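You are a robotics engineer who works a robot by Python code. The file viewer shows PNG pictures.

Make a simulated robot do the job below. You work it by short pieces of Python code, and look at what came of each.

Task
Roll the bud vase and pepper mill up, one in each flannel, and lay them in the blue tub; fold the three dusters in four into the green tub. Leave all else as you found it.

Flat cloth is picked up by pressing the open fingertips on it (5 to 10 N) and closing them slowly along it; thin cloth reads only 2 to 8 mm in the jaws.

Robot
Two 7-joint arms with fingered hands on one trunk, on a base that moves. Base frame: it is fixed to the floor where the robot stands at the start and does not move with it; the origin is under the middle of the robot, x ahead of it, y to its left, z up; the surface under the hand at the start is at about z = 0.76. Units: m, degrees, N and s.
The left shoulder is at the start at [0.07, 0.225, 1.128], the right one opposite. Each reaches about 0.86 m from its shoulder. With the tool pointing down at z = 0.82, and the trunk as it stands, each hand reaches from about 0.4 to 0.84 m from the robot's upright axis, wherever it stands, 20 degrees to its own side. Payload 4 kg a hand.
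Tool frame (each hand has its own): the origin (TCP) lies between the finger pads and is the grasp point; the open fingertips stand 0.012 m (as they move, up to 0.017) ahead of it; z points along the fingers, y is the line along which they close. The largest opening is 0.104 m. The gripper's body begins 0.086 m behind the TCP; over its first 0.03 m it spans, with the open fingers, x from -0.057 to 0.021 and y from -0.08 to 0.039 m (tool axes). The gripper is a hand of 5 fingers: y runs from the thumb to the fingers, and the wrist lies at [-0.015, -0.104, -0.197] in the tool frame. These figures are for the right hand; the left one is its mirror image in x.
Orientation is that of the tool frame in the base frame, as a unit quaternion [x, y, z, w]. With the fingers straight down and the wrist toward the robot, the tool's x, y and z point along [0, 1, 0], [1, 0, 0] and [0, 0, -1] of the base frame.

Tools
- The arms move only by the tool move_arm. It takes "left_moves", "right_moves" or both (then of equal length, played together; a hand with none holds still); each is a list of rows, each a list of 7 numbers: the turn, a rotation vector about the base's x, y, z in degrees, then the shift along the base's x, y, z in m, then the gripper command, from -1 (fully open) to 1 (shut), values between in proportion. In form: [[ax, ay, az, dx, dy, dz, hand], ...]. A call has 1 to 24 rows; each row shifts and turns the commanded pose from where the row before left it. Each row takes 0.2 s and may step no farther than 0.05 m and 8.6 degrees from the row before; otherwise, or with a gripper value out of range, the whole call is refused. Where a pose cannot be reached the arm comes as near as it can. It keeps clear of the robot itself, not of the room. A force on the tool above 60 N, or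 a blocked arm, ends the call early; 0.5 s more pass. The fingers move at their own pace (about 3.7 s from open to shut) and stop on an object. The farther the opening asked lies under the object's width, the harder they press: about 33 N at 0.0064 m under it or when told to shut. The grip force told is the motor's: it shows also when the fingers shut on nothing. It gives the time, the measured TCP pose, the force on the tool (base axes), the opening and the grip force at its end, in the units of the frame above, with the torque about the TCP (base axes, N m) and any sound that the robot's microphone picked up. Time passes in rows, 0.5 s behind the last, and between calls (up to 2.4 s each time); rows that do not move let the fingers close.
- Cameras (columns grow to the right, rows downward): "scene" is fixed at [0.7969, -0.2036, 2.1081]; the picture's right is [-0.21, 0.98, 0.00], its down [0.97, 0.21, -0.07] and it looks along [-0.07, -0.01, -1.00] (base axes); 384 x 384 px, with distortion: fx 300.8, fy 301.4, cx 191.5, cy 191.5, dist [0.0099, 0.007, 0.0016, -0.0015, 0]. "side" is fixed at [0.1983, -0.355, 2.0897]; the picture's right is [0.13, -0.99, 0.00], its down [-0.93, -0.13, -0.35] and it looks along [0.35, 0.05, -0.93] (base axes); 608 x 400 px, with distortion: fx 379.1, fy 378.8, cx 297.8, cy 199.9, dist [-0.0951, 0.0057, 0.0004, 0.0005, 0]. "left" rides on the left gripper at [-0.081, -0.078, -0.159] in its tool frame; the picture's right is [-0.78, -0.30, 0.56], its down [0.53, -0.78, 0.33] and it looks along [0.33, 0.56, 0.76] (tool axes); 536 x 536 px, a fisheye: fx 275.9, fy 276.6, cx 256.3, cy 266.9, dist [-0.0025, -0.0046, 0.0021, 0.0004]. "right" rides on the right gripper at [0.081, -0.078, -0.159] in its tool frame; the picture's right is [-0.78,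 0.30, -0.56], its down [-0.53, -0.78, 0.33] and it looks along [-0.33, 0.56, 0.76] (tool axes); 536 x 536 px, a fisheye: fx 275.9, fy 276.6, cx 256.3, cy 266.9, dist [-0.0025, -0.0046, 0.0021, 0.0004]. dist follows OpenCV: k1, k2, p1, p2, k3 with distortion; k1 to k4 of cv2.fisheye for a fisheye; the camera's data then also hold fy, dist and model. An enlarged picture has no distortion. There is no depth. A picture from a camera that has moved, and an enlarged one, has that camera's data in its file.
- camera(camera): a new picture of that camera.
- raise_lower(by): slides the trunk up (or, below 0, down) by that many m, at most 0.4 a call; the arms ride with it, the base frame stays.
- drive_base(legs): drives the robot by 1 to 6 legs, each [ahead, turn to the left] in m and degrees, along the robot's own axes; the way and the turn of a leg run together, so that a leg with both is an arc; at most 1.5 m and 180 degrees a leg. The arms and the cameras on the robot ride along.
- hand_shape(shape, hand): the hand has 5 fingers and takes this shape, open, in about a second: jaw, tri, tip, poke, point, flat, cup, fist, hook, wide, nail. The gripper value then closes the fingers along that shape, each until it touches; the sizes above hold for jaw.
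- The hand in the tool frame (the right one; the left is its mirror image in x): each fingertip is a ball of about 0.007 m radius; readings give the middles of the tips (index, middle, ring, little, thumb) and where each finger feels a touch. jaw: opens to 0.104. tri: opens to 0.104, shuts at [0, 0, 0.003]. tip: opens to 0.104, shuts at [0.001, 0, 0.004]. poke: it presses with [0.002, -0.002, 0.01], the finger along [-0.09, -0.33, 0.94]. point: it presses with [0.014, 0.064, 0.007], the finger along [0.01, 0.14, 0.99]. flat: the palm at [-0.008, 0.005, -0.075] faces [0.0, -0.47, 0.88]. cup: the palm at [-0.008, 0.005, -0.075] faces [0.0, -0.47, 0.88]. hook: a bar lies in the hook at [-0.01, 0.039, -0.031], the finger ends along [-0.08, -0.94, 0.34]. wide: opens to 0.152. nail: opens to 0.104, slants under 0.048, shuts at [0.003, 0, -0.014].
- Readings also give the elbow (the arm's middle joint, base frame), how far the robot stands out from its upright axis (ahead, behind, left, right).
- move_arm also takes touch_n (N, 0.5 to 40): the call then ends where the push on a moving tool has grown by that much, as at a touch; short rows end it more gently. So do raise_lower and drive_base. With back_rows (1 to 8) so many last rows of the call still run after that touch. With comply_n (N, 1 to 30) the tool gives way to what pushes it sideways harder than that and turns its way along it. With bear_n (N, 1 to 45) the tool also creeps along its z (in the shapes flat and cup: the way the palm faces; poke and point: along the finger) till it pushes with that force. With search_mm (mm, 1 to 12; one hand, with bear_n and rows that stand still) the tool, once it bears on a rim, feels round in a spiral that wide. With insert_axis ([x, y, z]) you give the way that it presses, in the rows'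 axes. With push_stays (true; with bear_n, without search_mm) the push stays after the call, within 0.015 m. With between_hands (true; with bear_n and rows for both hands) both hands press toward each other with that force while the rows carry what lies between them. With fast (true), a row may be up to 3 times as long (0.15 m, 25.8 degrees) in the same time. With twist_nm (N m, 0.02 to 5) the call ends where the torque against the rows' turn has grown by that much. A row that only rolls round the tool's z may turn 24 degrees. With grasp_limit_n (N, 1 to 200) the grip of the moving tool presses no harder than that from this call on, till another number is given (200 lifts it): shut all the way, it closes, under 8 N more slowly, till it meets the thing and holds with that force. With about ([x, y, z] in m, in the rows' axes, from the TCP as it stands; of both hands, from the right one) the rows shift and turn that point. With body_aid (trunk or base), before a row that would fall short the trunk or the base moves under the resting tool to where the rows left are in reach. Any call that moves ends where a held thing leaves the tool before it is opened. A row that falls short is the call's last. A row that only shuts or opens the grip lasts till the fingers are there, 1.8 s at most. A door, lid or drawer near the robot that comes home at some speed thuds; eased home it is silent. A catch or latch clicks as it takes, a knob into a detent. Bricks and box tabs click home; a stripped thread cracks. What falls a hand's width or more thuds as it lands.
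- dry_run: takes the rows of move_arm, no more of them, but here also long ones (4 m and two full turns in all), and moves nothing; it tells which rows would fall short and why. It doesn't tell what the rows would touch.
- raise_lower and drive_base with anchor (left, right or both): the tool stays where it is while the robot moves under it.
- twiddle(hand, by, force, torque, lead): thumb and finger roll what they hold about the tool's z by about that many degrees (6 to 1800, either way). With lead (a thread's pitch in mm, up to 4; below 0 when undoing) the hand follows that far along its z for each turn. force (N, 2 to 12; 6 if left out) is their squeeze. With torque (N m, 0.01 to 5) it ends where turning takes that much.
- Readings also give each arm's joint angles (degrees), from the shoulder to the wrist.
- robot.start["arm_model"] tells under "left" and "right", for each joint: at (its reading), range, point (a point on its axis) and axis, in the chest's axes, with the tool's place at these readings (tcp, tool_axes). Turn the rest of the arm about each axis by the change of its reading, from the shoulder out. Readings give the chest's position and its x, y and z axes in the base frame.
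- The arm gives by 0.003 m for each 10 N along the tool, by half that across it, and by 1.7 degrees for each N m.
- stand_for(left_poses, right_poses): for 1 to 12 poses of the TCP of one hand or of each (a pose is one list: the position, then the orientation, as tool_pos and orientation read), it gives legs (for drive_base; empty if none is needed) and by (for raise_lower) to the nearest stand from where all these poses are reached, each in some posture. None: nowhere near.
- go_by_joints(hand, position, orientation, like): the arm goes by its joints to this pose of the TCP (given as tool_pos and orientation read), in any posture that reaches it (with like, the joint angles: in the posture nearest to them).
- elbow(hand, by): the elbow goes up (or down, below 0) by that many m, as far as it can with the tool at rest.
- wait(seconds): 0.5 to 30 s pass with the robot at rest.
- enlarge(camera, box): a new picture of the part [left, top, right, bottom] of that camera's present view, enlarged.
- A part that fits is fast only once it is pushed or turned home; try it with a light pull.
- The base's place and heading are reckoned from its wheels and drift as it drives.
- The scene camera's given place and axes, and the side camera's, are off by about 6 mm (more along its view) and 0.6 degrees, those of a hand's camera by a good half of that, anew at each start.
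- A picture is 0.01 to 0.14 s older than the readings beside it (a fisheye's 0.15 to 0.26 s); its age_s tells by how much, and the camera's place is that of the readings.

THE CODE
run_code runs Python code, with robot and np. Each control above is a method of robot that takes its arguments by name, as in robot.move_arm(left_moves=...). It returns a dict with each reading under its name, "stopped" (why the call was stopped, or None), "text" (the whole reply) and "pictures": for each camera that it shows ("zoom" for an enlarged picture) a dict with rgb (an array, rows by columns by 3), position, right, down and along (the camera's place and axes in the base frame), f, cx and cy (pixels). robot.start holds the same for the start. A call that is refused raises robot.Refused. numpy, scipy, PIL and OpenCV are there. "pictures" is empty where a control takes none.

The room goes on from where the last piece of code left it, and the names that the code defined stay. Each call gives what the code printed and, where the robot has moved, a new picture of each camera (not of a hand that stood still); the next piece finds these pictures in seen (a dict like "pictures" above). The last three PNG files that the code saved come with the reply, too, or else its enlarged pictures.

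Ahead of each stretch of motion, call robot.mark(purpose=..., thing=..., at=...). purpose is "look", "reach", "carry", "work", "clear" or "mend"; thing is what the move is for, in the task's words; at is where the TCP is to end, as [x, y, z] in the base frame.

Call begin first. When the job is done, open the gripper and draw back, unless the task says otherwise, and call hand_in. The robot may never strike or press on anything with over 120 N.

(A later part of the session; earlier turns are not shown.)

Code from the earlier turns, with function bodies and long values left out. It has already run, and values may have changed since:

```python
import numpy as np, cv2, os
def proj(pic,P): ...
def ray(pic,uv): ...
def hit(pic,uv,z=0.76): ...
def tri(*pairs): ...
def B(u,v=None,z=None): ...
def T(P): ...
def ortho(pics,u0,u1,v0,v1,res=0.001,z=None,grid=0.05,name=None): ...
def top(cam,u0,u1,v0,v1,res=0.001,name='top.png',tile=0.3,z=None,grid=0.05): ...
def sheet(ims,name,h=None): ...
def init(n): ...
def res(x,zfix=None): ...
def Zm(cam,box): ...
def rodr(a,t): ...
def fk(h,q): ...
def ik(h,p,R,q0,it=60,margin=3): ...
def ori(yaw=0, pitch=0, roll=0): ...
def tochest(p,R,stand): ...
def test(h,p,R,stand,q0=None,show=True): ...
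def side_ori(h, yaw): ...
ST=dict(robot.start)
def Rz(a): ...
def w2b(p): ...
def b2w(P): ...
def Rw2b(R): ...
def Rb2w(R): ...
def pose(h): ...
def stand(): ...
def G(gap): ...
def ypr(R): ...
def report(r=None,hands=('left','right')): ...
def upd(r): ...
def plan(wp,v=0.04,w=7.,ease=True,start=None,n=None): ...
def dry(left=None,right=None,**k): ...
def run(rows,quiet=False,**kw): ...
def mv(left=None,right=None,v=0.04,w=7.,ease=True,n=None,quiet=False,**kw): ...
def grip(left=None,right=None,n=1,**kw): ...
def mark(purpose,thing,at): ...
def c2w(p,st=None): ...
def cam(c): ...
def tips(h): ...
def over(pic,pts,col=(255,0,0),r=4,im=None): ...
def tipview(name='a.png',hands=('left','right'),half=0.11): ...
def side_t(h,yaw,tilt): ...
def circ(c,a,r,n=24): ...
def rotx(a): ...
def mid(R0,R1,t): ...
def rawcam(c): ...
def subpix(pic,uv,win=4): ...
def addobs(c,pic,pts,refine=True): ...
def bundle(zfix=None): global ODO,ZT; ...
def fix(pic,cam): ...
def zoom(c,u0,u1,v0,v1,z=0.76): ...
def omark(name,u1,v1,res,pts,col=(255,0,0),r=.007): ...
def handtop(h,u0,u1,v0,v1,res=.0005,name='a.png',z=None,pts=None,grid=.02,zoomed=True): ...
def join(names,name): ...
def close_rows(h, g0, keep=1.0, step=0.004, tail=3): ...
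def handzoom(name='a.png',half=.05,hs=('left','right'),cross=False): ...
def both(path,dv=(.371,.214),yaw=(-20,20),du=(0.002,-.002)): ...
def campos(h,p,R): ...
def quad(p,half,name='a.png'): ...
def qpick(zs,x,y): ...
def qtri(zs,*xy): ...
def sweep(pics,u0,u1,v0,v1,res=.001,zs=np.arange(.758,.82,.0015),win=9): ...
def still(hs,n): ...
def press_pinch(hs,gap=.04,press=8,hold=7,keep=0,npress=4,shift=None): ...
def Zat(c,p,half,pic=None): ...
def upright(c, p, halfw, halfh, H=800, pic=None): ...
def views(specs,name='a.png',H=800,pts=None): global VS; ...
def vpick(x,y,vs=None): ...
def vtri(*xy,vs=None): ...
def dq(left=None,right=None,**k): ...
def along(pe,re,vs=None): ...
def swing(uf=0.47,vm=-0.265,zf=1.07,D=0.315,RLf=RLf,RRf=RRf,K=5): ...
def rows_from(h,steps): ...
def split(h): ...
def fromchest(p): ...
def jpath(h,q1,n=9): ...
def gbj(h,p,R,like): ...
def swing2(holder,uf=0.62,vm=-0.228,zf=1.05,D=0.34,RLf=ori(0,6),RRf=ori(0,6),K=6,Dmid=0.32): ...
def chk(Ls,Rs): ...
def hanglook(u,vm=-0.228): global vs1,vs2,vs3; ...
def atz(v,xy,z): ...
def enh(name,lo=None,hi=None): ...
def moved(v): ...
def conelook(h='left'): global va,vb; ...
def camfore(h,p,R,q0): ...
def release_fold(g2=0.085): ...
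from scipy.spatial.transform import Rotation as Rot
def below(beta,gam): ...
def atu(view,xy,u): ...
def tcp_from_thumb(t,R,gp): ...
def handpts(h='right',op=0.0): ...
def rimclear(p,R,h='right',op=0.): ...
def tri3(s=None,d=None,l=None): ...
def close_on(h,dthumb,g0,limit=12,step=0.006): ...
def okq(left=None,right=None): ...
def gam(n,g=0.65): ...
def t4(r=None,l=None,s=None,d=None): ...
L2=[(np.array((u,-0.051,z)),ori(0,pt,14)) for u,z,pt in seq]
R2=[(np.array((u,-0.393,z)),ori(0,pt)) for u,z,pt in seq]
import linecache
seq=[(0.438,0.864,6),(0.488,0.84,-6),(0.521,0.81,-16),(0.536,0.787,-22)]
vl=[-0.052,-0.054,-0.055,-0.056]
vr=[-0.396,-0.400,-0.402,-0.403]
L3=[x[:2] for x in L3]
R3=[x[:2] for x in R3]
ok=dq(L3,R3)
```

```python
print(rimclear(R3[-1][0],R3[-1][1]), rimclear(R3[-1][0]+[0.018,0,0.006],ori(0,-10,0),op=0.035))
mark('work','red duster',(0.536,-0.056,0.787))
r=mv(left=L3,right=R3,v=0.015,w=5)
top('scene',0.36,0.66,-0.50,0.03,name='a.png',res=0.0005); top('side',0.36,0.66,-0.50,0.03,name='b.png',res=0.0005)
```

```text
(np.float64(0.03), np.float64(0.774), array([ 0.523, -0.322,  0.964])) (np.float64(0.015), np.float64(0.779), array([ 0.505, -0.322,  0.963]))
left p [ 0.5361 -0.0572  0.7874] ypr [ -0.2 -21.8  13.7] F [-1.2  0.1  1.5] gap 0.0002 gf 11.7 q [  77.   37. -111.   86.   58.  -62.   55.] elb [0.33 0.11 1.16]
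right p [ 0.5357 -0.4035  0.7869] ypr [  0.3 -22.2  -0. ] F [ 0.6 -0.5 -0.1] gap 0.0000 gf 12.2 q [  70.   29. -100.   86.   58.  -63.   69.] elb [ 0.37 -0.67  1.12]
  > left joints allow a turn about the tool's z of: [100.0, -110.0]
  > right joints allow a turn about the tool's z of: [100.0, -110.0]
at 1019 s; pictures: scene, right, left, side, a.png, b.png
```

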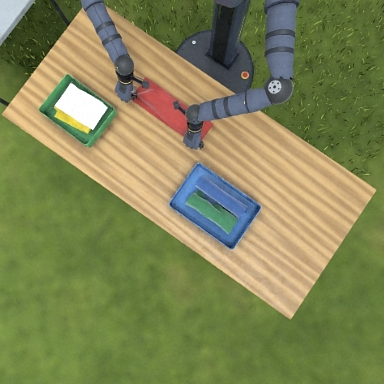

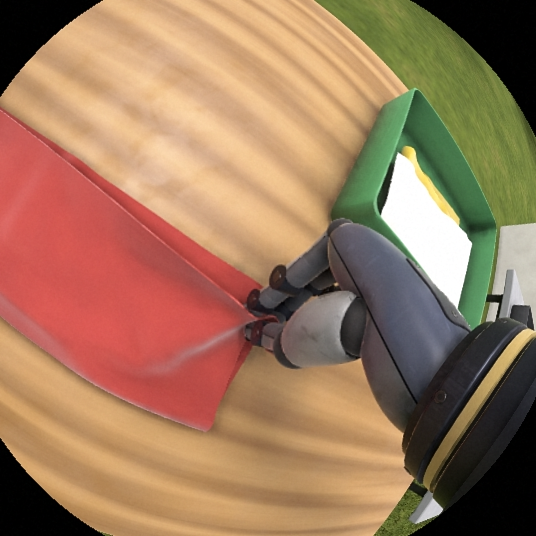

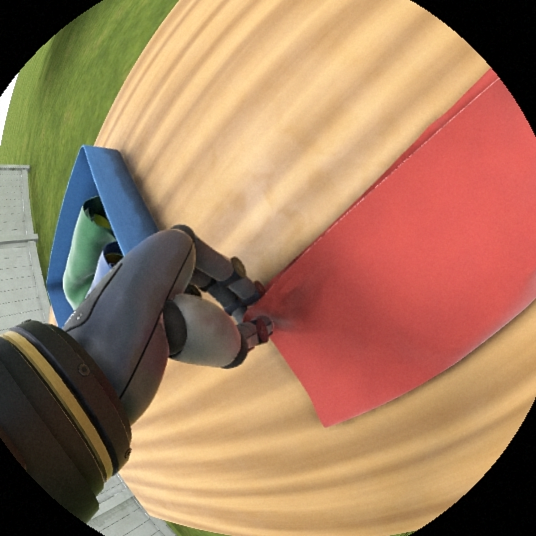

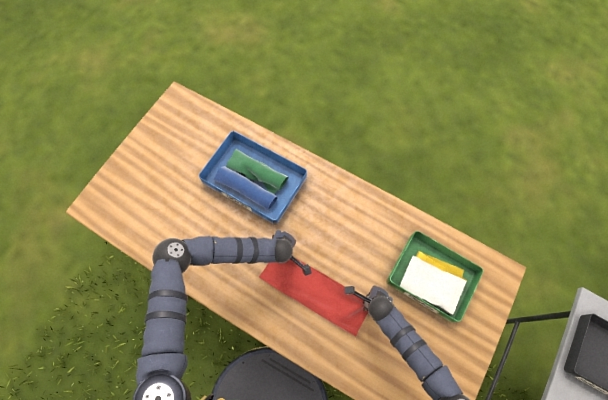

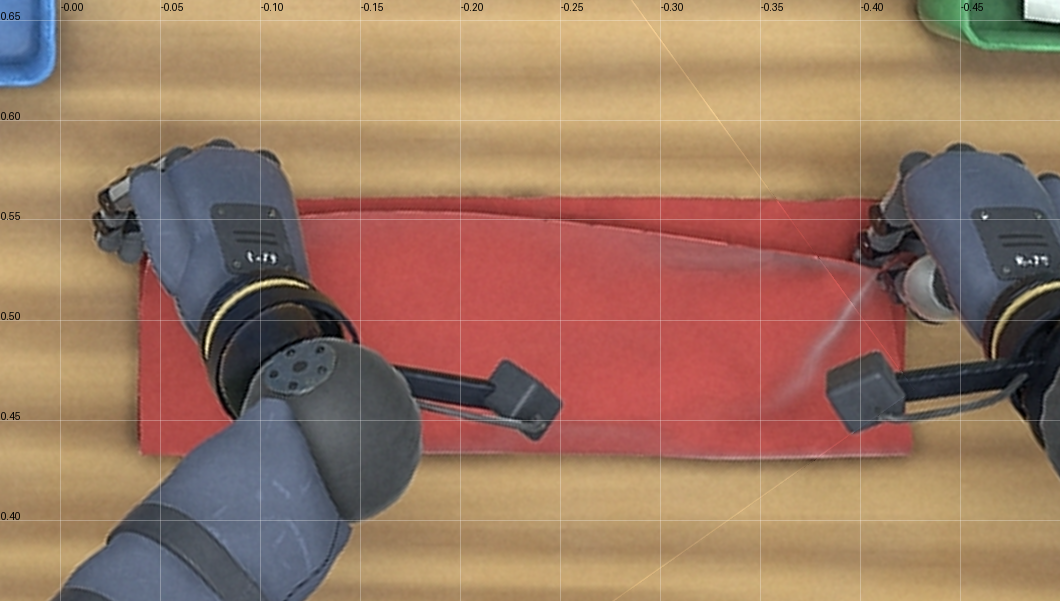

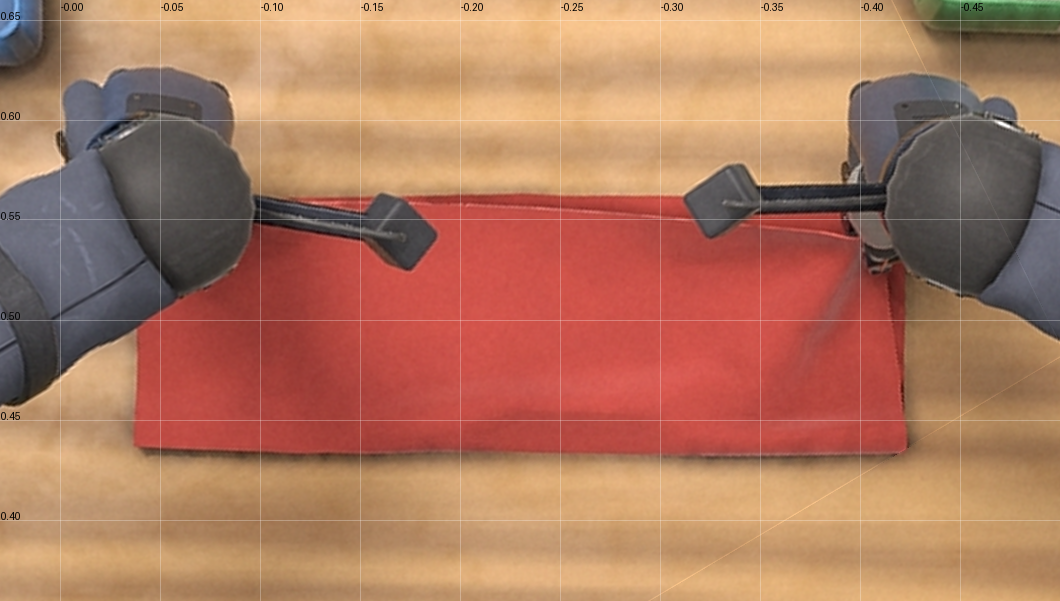

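```python
pL,RL=pose('left'); pR,RR=pose('right')
Rl=ori(-83,2.2,20); pl=np.array((0.496,-0.352,0.779)); Rg=below(25,70)
Ls=[(pL+[0.004,0,-0.002],ori(0,-20,14),G(0.015)),(pL+[0.010,0,0],ori(0,-16,14),G(0.028)),(pL+[0.018,0,0.006],ori(0,-10,14),G(0.035))]
Rs=[(pR+[0.005,0,-0.002],ori(0,-19,0),G(0.015)),(pR+[0.012,0,0],ori(0,-14,0),G(0.028)),(pR+[0.020,0,0.006],ori(0,-7,0),G(0.035))]
R0l=ori(0,-4,14); R0r=ori(0,0,0)
Ls2=[(pL+[0.020,0,0.045],R0l,G(0.04)),(np.array((0.545,-0.10,0.865)),mid(R0l,Rl,0.25),G(0.05)),(np.array((0.52,-0.20,0.875)),mid(R0l,Rl,0.6),G(0.05)),(np.array((0.502,-0.30,0.855)),mid(R0l,Rl,0.9),G(0.05)),(pl+[0,0.002,0.035],Rl,G(0.05))]
Rs2=[(pR+[0.021,0,0.045],R0r,G(0.04)),(np.array((0.545,-0.44,0.90)),mid(R0r,Rg,0.22),G(0.048)),(np.array((0.51,-0.50,0.95)),mid(R0r,Rg,0.52),G(0.048)),(np.array((0.47,-0.535,0.965)),mid(R0r,Rg,0.8),G(0.048)),(np.array((0.445,-0.54,0.96)),Rg,G(0.048))]
print(np.degrees(Rot.from_matrix(Rg@R0r.T).magnitude()))
q=np.array(ST['right_joint angles']); ql=np.array(ST['left_joint angles'])
for (p_,R_,g_),(pl_,Rl_,_) in zip(Rs+Rs2,Ls+Ls2):
    c=camfore('right',p_,R_,q); q=c[1]; cl=camfore('left',pl_,Rl_,ql); ql=cl[1]
    print(p_.round(3),c,rimclear(p_,R_,op=0.04)[:2],'camdist',np.linalg.norm(campos('left',pl_,Rl_)-campos('right',p_,R_)).round(3),cl)
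print(okq(Ls+Ls2,Rs+Rs2))
```

```text
117.15647387911046
[ 0.541 -0.403  0.785] (0.106, array([ 59.,  30., -86.,  87.,  47., -70.,  66.]), 0.0) (np.float64(0.02), np.float64(0.766)) camdist 0.15 (0.106, array([ 61.,  39., -88.,  87.,  46., -71.,  48.]), 0.0)
[ 0.548 -0.403  0.787] (0.106, array([ 55.,  31., -80.,  90.,  39., -71.,  66.]), 0.0) (np.float64(0.017), np.float64(0.77)) camdist 0.15 (0.106, array([ 56.,  40., -81.,  89.,  39., -72.,  49.]), 0.0)
[ 0.556 -0.403  0.793] (0.106, array([ 50.,  32., -77.,  94.,  28., -71.,  68.]), 0.0) (np.float64(0.014), np.float64(0.781)) camdist 0.15 (0.106, array([ 52.,  41., -77.,  92.,  32., -71.,  51.]), 0.0)
[ 0.557 -0.403  0.832] (0.106, array([ 49.,  34., -74., 102.,  21., -75.,  71.]), 0.0) (np.float64(0.032), np.float64(0.824)) camdist 0.15 (0.106, array([ 52.,  44., -74., 100.,  27., -74.,  54.]), 0.0)
[ 0.545 -0.44   0.9  ] (0.106, array([ 34.,  48., -58., 120.,   8., -63.,  87.]), 0.0) (np.float64(0.085), np.float64(0.879)) camdist 0.223 (0.106, array([ 53.,  47., -73., 109.,  30., -67.,  39.]), 0.0)
[ 0.51 -0.5   0.95] (0.106, array([-13.,  43., -16., 128., -21., -34., 108.]), 0.0) (np.float64(0.143), np.float64(0.9)) camdist 0.29 (0.106, array([ 52.,  41., -74., 112.,  34., -59.,  17.]), 0.0)
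[ 0.47  -0.535  0.965] (0.106, array([-29.,   3.,   7., 122., -18.,   6.,  98.]), 0.0) (np.float64(0.172), np.float64(0.878)) camdist 0.303 (0.106, array([ 50.,  31., -76., 106.,  42., -51.,  -8.]), 0.0)
[ 0.445 -0.54   0.96 ] (0.106, array([-30.,  -0.,   1., 112.,  26.,  31.,  67.]), 0.0) (np.float64(0.183), np.float64(0.825)) camdist 0.277 (0.106, array([ 45.,  22., -75.,  97.,  43., -47., -20.]), 0.0)
(True, '22 rows: every row is in reach')
at 1019 s; pictures: scene, side
```

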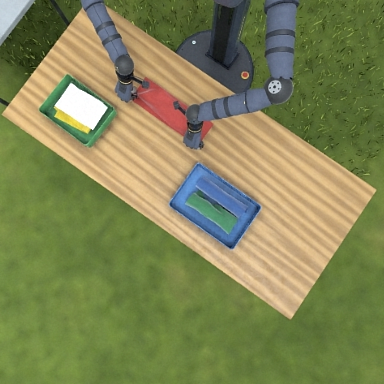

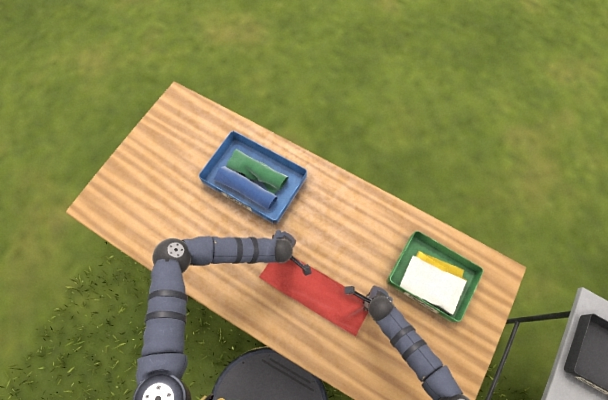

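```python
pg=tcp_from_thumb((0.511,-0.417,0.941),Rg,0.048); Rm=ori(15,80,0)
later=[(tcp_from_thumb((0.44,-0.414,0.925),Rg,0.048),Rg),(pg,Rg),((0.54,-0.44,1.10),mid(Rg,Rm,0.7)),((0.555,-0.44,1.17),Rm),((0.58,-0.44,1.215),ori(72,60,-53)),((0.735,-0.48,1.225),ori(42,62,-53)),((0.735,-0.478,1.14),ori(40,62,-53)),((0.733,-0.55,1.10),ori(52,60,-53)),((0.73,-0.62,1.055),ori(72,50,-55)),((0.73,-0.70,0.97),ori(88,28,-60)),((0.722,-0.632,0.93),ori(90,-2,-54)),((0.712,-0.515,0.845),ori(108,-30,-42))]
later=[(np.array(a),b,None) for a,b in later]
print(okq(None,Rs2+later))
q=np.array([-30.,0,1,112,26,31,67])
for a,b,_ in later:
    c=camfore('right',a,b,q); q=c[1]; print(a.round(3),c)
```

```text
(True, '72 rows: every row is in reach')
[ 0.45  -0.444  0.929] (0.104, array([-22.,   7., -24., 102.,  50.,  50.,  39.]), 0.0)
[ 0.521 -0.447  0.945] (0.106, array([ -9.,  12., -28.,  98.,  65.,  50.,  30.]), 0.0)
[ 0.54 -0.44  1.1 ] (0.106, array([ -7.,  10., -13., 124.,  73.,  13., -41.]), 0.0)
[ 0.555 -0.44   1.17 ] (0.106, array([  2.,   1.,  -4., 132.,  26., -19., -20.]), 0.0)
[ 0.58  -0.44   1.215] (0.106, array([ 21.,  24.,  -7., 130.,  33., -36., -18.]), 0.0)
[ 0.735 -0.48   1.225] (0.106, array([ 38.,   8., -14., 102., -22., -35.,   7.]), 0.0)
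[ 0.735 -0.478  1.14 ] (0.106, array([ 30.,  10., -18.,  98., -44., -29.,  29.]), 0.0)
[ 0.733 -0.55   1.1  ] (0.106, array([ 26.,  29., -17.,  96., -26., -11.,  33.]), 0.0)
[ 0.73  -0.62   1.055] (0.106, array([ 33.,  50., -29.,  79., -15.,  20.,  40.]), 0.0)
[ 0.73 -0.7   0.97] (0.105, array([ 46.,  49., -41.,  46., -27.,  54.,  31.]), 0.0)
[ 0.722 -0.632  0.93 ] (0.106, array([ 56.,  54., -64.,  68., -57.,  33.,  52.]), 0.0)
[ 0.712 -0.515  0.845] (0.104, array([ 66.,  38., -84.,  68., -97.,  40.,  77.]), 0.0)
at 1019 s; pictures: scene, side
```

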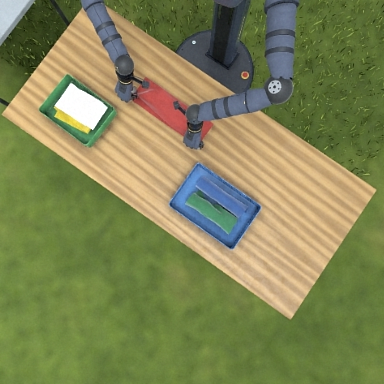

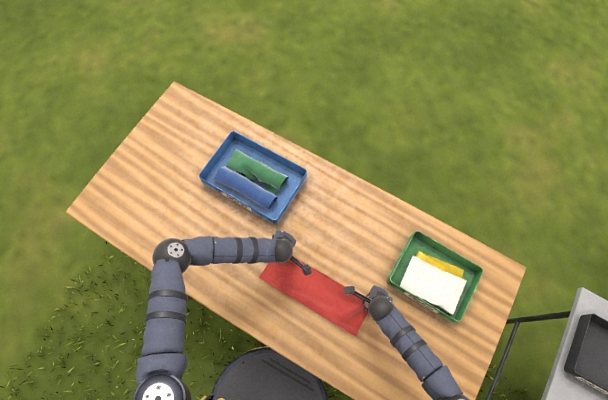

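```python
mark('clear','red duster',Ls2[0][0])
r=mv(left=Ls,right=Rs,n=7,quiet=True)
mark('reach','red duster',pl)
r=mv(left=Ls2,right=Rs2,v=0.03,w=7)
top('scene',0.38,0.66,-0.50,0.03,name='a.png',res=0.0005); top('side',0.38,0.66,-0.50,0.03,name='b.png',res=0.0005)
views([('left',pl,0.11,0.09),('right',pl,0.11,0.09)],'c.png',H=600)
```

```text
left p [ 0.496  -0.3507  0.8139] ypr [-82.8   2.   19.9] F [-1.4  0.2 -1.3] gap 0.0491 gf 0.0 q [  81.   18. -120.   96.   32.  -24.   29.] elb [0.38 0.01 1.17]
right p [ 0.4455 -0.5408  0.9595] ypr [-66.5   8.1 108.2] F [-1.   1.8  0.7] gap 0.0462 gf 0.1 q [-30.   3.  -2. 112.  34.  33.  60.] elb [-0.06 -0.56  0.93]
  > left joints allow a turn about the tool's z of: [20.0, -140.0]
  > right joints allow a turn about the tool's z of: [30.0, -360.0]
[733, 733]
at 1027 s; pictures: scene, right, left, side, a.png, b.png, c.png
```

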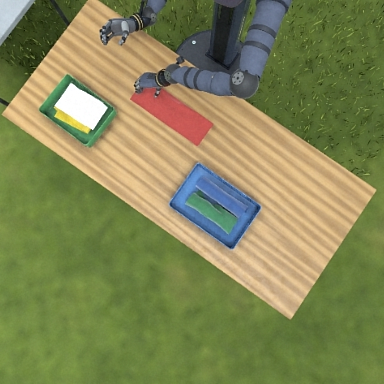

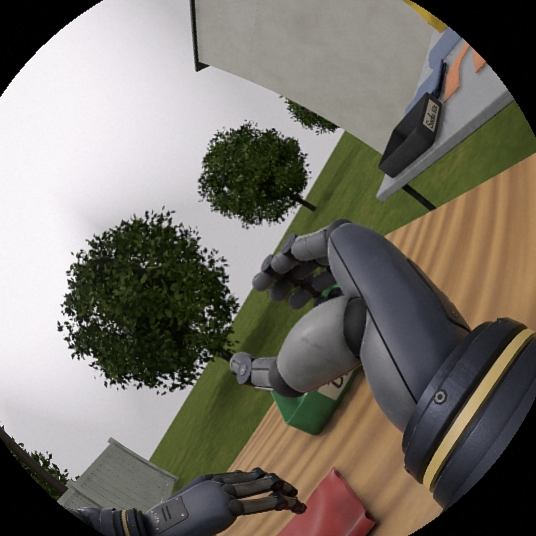

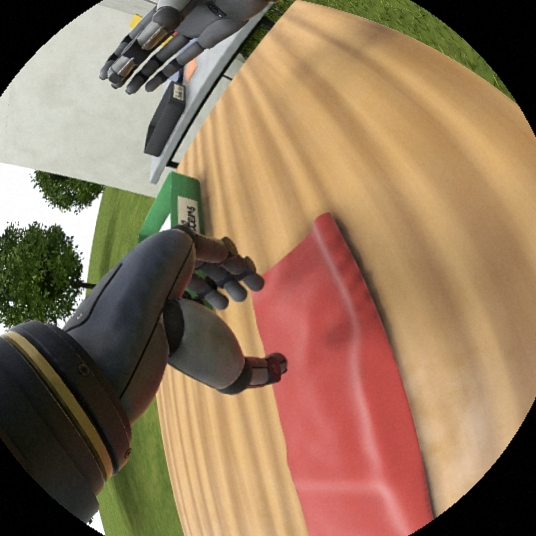

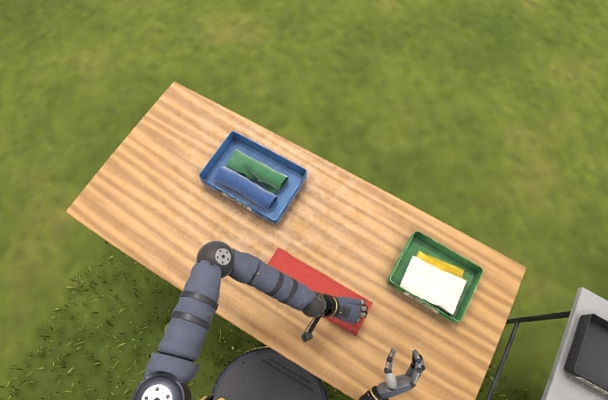

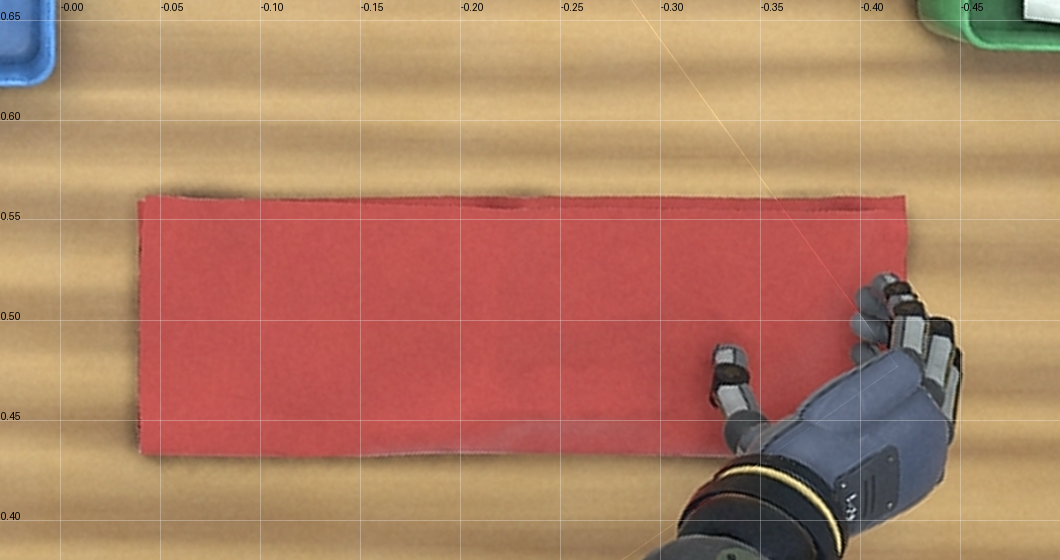

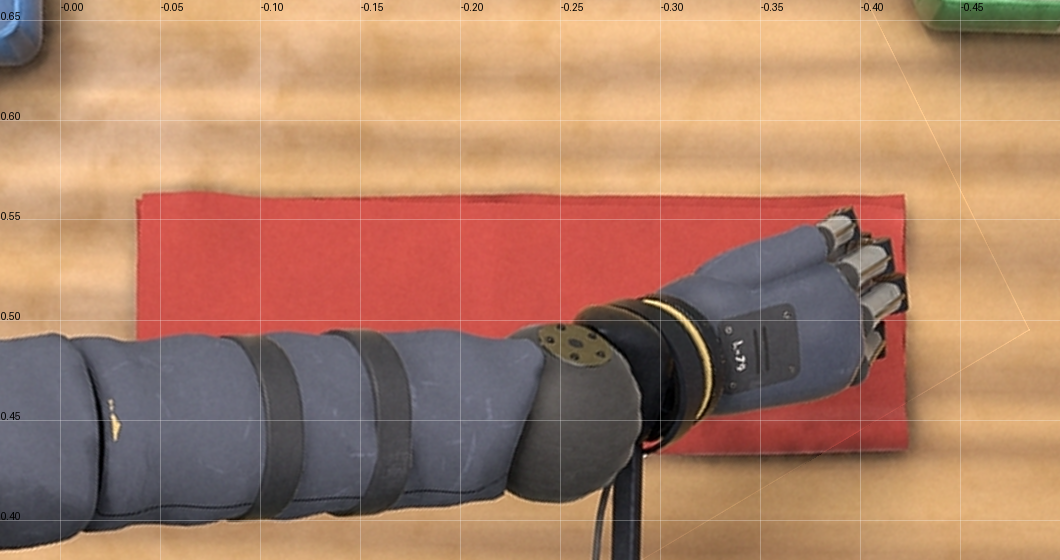

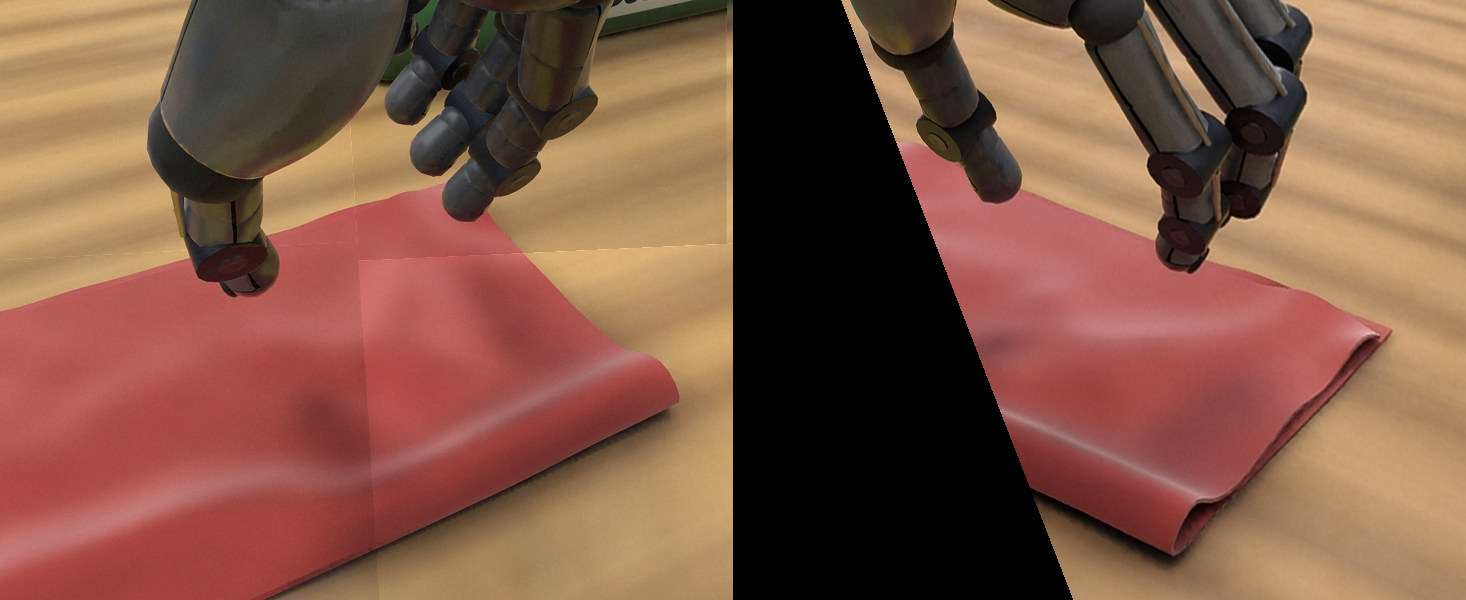

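```python
ks=sorted(int(k[4:]) for k in linecache.cache if k.startswith('code') and k[4:].isdigit())
print(ks[-5:])
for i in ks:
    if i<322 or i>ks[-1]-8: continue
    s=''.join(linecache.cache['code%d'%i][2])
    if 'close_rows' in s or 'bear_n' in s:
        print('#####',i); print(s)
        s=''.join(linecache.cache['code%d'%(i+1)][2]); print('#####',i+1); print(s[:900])
```

```text
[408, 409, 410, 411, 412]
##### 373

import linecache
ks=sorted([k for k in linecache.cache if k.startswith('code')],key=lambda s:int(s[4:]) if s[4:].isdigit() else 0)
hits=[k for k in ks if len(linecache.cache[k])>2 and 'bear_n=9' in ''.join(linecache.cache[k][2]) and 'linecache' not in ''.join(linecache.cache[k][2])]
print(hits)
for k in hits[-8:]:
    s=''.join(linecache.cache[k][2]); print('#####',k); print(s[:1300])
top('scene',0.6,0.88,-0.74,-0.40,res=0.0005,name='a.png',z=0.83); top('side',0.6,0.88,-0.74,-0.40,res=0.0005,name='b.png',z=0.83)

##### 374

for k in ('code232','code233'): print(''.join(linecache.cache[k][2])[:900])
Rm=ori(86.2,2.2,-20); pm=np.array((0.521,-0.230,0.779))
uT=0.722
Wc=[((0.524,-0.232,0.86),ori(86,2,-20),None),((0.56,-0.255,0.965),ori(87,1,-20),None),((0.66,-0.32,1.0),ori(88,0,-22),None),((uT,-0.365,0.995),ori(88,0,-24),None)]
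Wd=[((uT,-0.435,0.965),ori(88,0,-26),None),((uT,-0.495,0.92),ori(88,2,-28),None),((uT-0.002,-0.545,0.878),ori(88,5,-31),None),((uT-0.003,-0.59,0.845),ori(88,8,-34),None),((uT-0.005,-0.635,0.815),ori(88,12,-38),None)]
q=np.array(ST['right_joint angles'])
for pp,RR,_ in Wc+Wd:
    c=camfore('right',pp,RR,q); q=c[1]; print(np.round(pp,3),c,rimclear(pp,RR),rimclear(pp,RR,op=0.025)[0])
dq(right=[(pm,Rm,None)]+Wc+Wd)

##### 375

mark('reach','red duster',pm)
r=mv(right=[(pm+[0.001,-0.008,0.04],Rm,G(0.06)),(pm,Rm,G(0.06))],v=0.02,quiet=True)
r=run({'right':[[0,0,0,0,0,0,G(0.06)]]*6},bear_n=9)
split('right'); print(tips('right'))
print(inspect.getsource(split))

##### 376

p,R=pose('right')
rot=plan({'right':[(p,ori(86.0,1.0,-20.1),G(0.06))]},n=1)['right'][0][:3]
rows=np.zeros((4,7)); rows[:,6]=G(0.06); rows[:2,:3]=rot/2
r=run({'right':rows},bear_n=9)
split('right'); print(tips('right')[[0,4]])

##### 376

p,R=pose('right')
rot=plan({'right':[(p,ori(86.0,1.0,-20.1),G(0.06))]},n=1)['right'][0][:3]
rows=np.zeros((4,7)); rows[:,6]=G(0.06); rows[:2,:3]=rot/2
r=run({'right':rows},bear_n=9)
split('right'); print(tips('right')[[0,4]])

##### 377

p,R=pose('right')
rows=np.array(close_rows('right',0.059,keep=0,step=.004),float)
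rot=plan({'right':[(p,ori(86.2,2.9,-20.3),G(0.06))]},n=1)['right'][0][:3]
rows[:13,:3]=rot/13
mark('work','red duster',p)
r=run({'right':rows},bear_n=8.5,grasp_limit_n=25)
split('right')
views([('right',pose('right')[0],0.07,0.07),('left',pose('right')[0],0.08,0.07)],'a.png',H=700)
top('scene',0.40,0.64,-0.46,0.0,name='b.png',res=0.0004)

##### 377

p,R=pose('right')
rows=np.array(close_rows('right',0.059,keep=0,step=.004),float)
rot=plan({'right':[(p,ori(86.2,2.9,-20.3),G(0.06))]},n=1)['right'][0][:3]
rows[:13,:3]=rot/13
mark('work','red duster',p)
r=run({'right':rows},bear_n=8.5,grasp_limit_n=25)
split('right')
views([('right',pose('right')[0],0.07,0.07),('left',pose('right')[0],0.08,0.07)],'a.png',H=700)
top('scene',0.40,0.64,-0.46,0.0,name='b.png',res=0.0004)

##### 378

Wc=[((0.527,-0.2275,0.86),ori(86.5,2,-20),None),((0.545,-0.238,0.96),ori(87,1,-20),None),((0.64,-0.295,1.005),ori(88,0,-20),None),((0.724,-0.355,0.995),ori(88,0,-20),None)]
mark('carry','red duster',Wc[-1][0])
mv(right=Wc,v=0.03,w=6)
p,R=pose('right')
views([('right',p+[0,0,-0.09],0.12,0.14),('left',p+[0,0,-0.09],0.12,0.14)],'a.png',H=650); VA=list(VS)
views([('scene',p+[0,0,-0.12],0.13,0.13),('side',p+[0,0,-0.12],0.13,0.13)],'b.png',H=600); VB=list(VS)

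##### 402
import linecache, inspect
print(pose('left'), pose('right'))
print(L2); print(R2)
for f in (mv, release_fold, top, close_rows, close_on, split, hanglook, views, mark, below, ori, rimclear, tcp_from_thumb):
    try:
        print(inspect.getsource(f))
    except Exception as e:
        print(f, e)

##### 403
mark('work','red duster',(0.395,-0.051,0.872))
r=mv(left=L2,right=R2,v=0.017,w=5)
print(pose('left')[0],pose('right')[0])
at 1027 s; pictures: none, as the robot has not moved
```

```python
pl=np.array((0.496,-0.3505,0.779))
mark('reach','red duster',pl)
r=mv(left=[(pl,Rl,G(0.054))],v=0.015,quiet=True)
r=run({'left':[[0,0,0,0,0,0,G(0.054)]]*6},bear_n=9)
split('left'); print(tips('left')[[0,1,4]])
views([('left',pose('left')[0],0.08,0.08),('right',pose('left')[0]+[0,-0.03,0],0.09,0.08)],'a.png',H=700)
```

```text
left p [ 0.4983 -0.3511  0.7732] ypr [-83.2   2.3  20.1] F [-5.7  2.2  7.3] gap 0.0532 gf 0.0 q [  74.   17. -120.   90.   28.  -21.   28.] elb [0.37 0.   1.13]
  > left_touch: [-, -, -, -, [-0.0027, -0.0398, 0.0115]]
  > left joints allow a turn about the tool's z of: [20.0, -120.0]
F [-5.7  2.2  7.3] torque tool [ 0.175  0.377 -0.421] touch [False, False, False, False, True] gap 0.0532
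[[ 0.4981 -0.3848  0.7683]
 [ 0.5137 -0.3838  0.7746]
 [ 0.4951 -0.317   0.7689]]
[700, 787]
at 1029 s; pictures: scene, left, side, a.png
```

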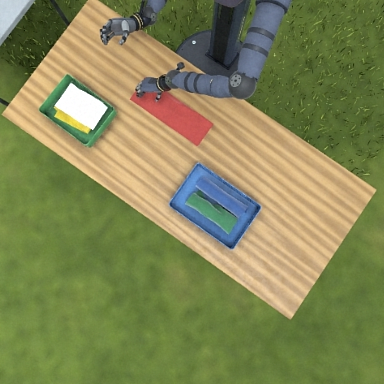

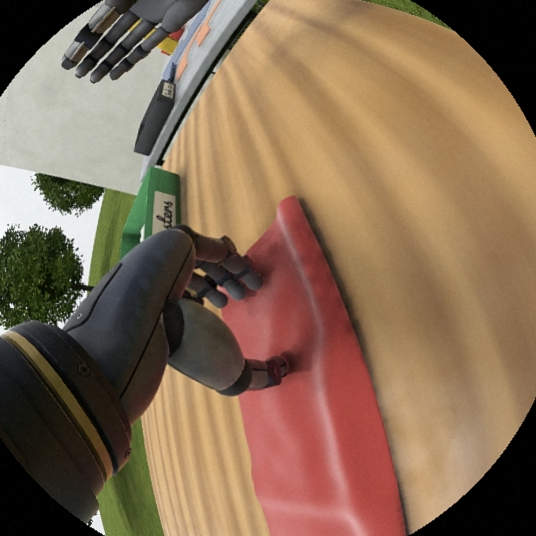

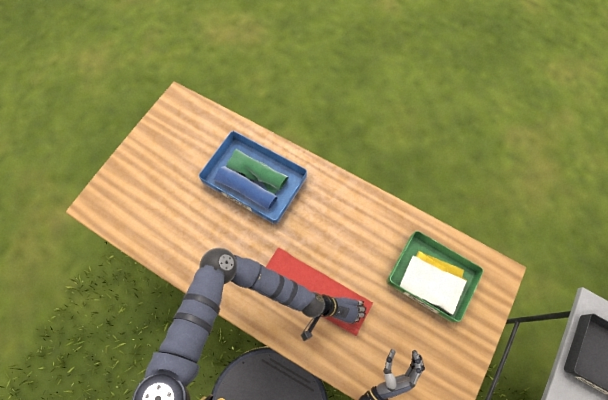

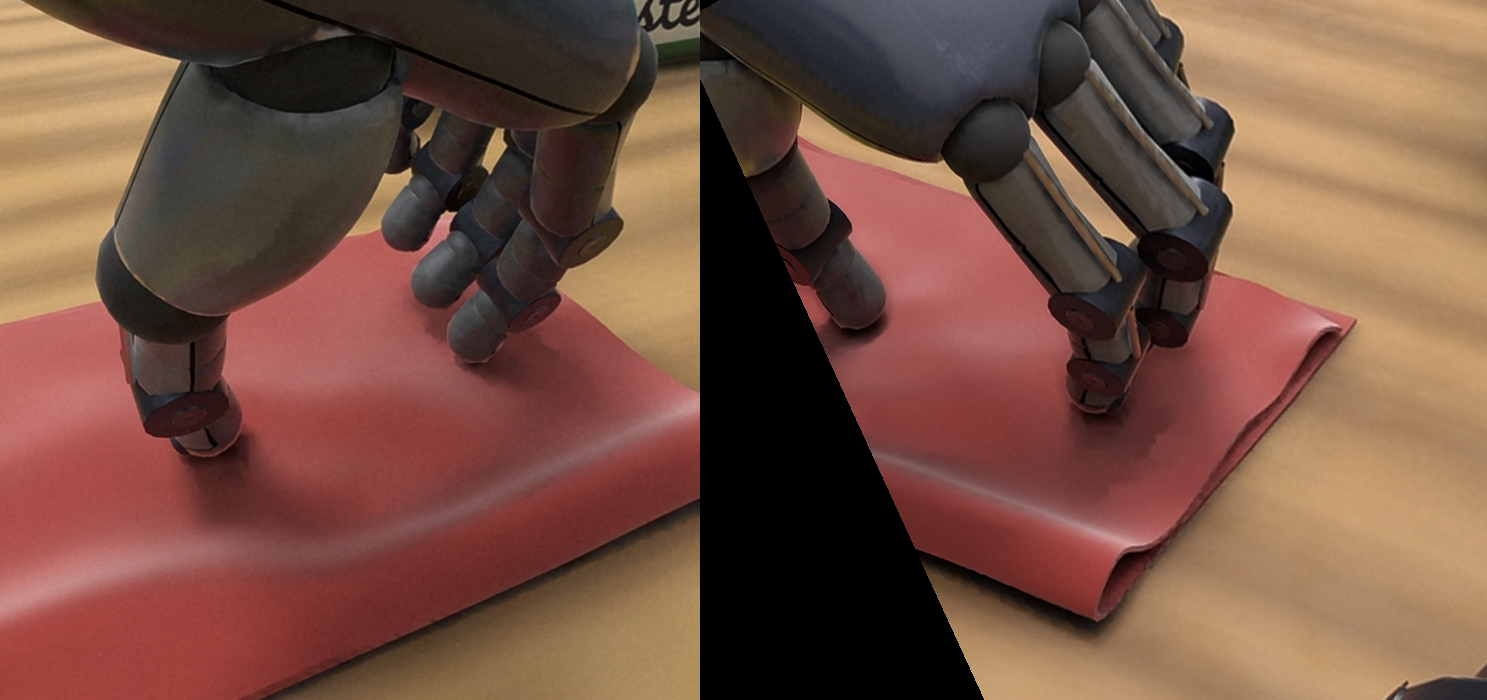

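```python
p,R=pose('left')
rot=plan({'left':[(p,ori(-83.0,1.2,20.1),G(0.054))]},n=1)['left'][0][:3]
rows=np.zeros((4,7)); rows[:,6]=G(0.054); rows[:2,:3]=rot/2
r=run({'left':rows},bear_n=9)
split('left'); print(tips('left')[[0,4]])
```

```text
left p [ 0.4988 -0.3517  0.773 ] ypr [-83.3   1.7  20.2] F [-4.5  3.3  6.7] gap 0.0535 gf 0.0 q [  75.   16. -120.   90.   29.  -22.   28.] elb [0.38 0.   1.13]
  > left_touch: [-, -, -, -, [-0.0042, -0.039, 0.0118]]
  > left joints allow a turn about the tool's z of: [20.0, -120.0]
F [-4.5  3.3  6.7] torque tool [-0.44   0.507 -0.467] touch [False, False, False, False, True] gap 0.0535
[[ 0.4985 -0.3854  0.7677]
 [ 0.4956 -0.3177  0.7691]]
at 1031 s; pictures: scene, side
```

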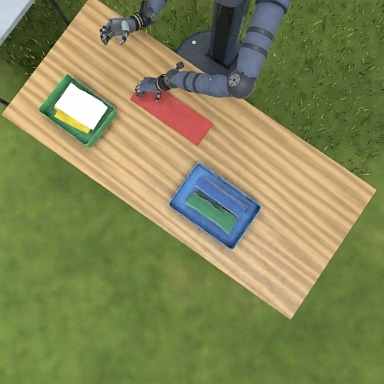

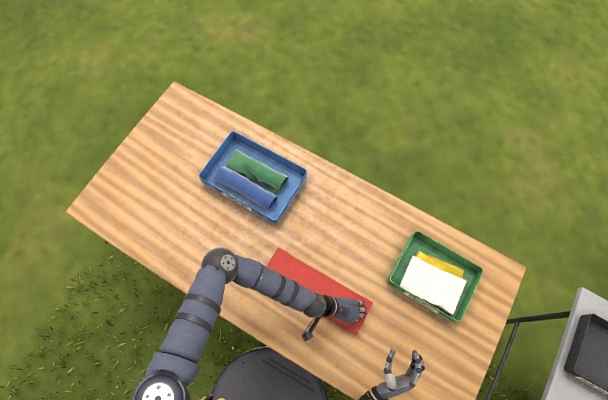

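```python
p,R=pose('left')
rot=plan({'left':[(p,ori(-83.3,0.6,20.2),G(0.054))]},n=1)['left'][0][:3]
rows=np.zeros((4,7)); rows[:,6]=G(0.054); rows[:2,:3]=rot/2
r=run({'left':rows},bear_n=9.5)
split('left'); print(tips('left')[[0,4]])
views([('left',pose('left')[0],0.06,0.05),('right',pose('left')[0]+[0,-0.02,0],0.06,0.05)],'a.png',H=600)
```

```text
left p [ 0.4992 -0.3519  0.7734] ypr [-83.2   1.3  19.8] F [-3.4  3.2  8. ] gap 0.0537 gf 0.1 q [  76.   16. -121.   90.   30.  -21.   28.] elb [ 0.38 -0.    1.14]
  > left joints allow a turn about the tool's z of: [20.0, -120.0]
F [-3.4  3.2  8. ] torque tool [-0.657  0.288 -0.454] touch [False, False, False, False, True] gap 0.0537
[[ 0.4989 -0.3856  0.7679]
 [ 0.496  -0.3178  0.7698]]
[719, 719]
at 1032 s; pictures: scene, side, a.png
```

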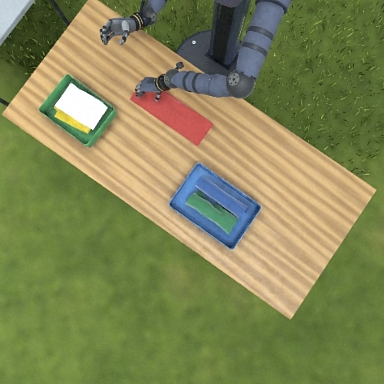

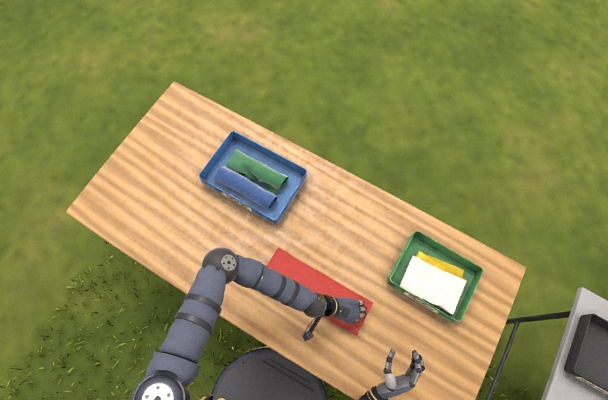

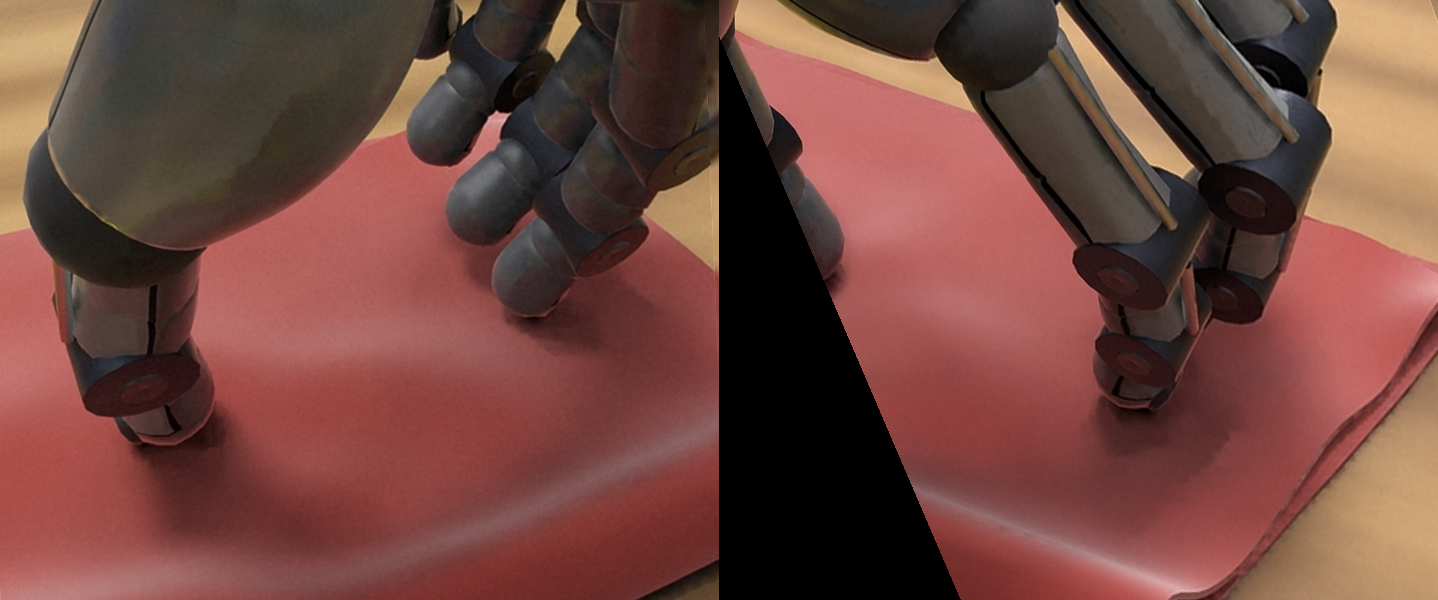

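```python
p,R=pose('left')
ax=plan({'left':[(p,ori(-83.2,2.3,19.8),G(0.054))]},n=1,start={'left':(p,ori(-83.2,1.3,19.8))})['left'][0][:3]
print(ax)
cr=np.array(close_rows('left',0.054,keep=0,step=.0036),float)
n=len(cr)-5
cr[:n,:3]=1.5*ax/n
pre=np.zeros((3,7)); pre[:,6]=G(0.054); pre[:2,:3]=0.7*ax
rows=np.vstack([pre,cr]); print(len(rows))
mark('work','red duster',p)
ST.pop('left_touch',None)
r=run({'left':rows},bear_n=9.5,grasp_limit_n=25)
split('left'); print(tips('left')[[0,4]])
views([('left',pose('left')[0],0.07,0.07),('right',pose('left')[0]+[0,-0.01,0],0.08,0.07)],'a.png',H=700)
top('scene',0.40,0.60,-0.46,0.0,name='b.png',res=0.0005); top('side',0.40,0.60,-0.46,0.0,name='c.png',res=0.0005)
```

```text
[-0.9603  0.279   0.    ]
21
left p [ 0.4983 -0.3521  0.7722] ypr [-83.3   3.2  20. ] F [-4.5  0.9  6.5] gap 0.0077 gf 24.6 q [  74.   17. -119.   90.   28.  -20.   28.] elb [0.37 0.01 1.13]
  > left_touch: [[-0.0051, 0.0145, 0.0113], -, -, -, -]
  > left joints allow a turn about the tool's z of: [20.0, -120.0]
F [-4.5  0.9  6.5] torque tool [-0.059  0.372 -0.362] touch [True, False, False, False, False] gap 0.0077
[[ 0.4994 -0.3636  0.7683]
 [ 0.4969 -0.352   0.7727]]
[700, 799]
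at 1036 s; pictures: scene, left, side, a.png, b.png, c.png
```

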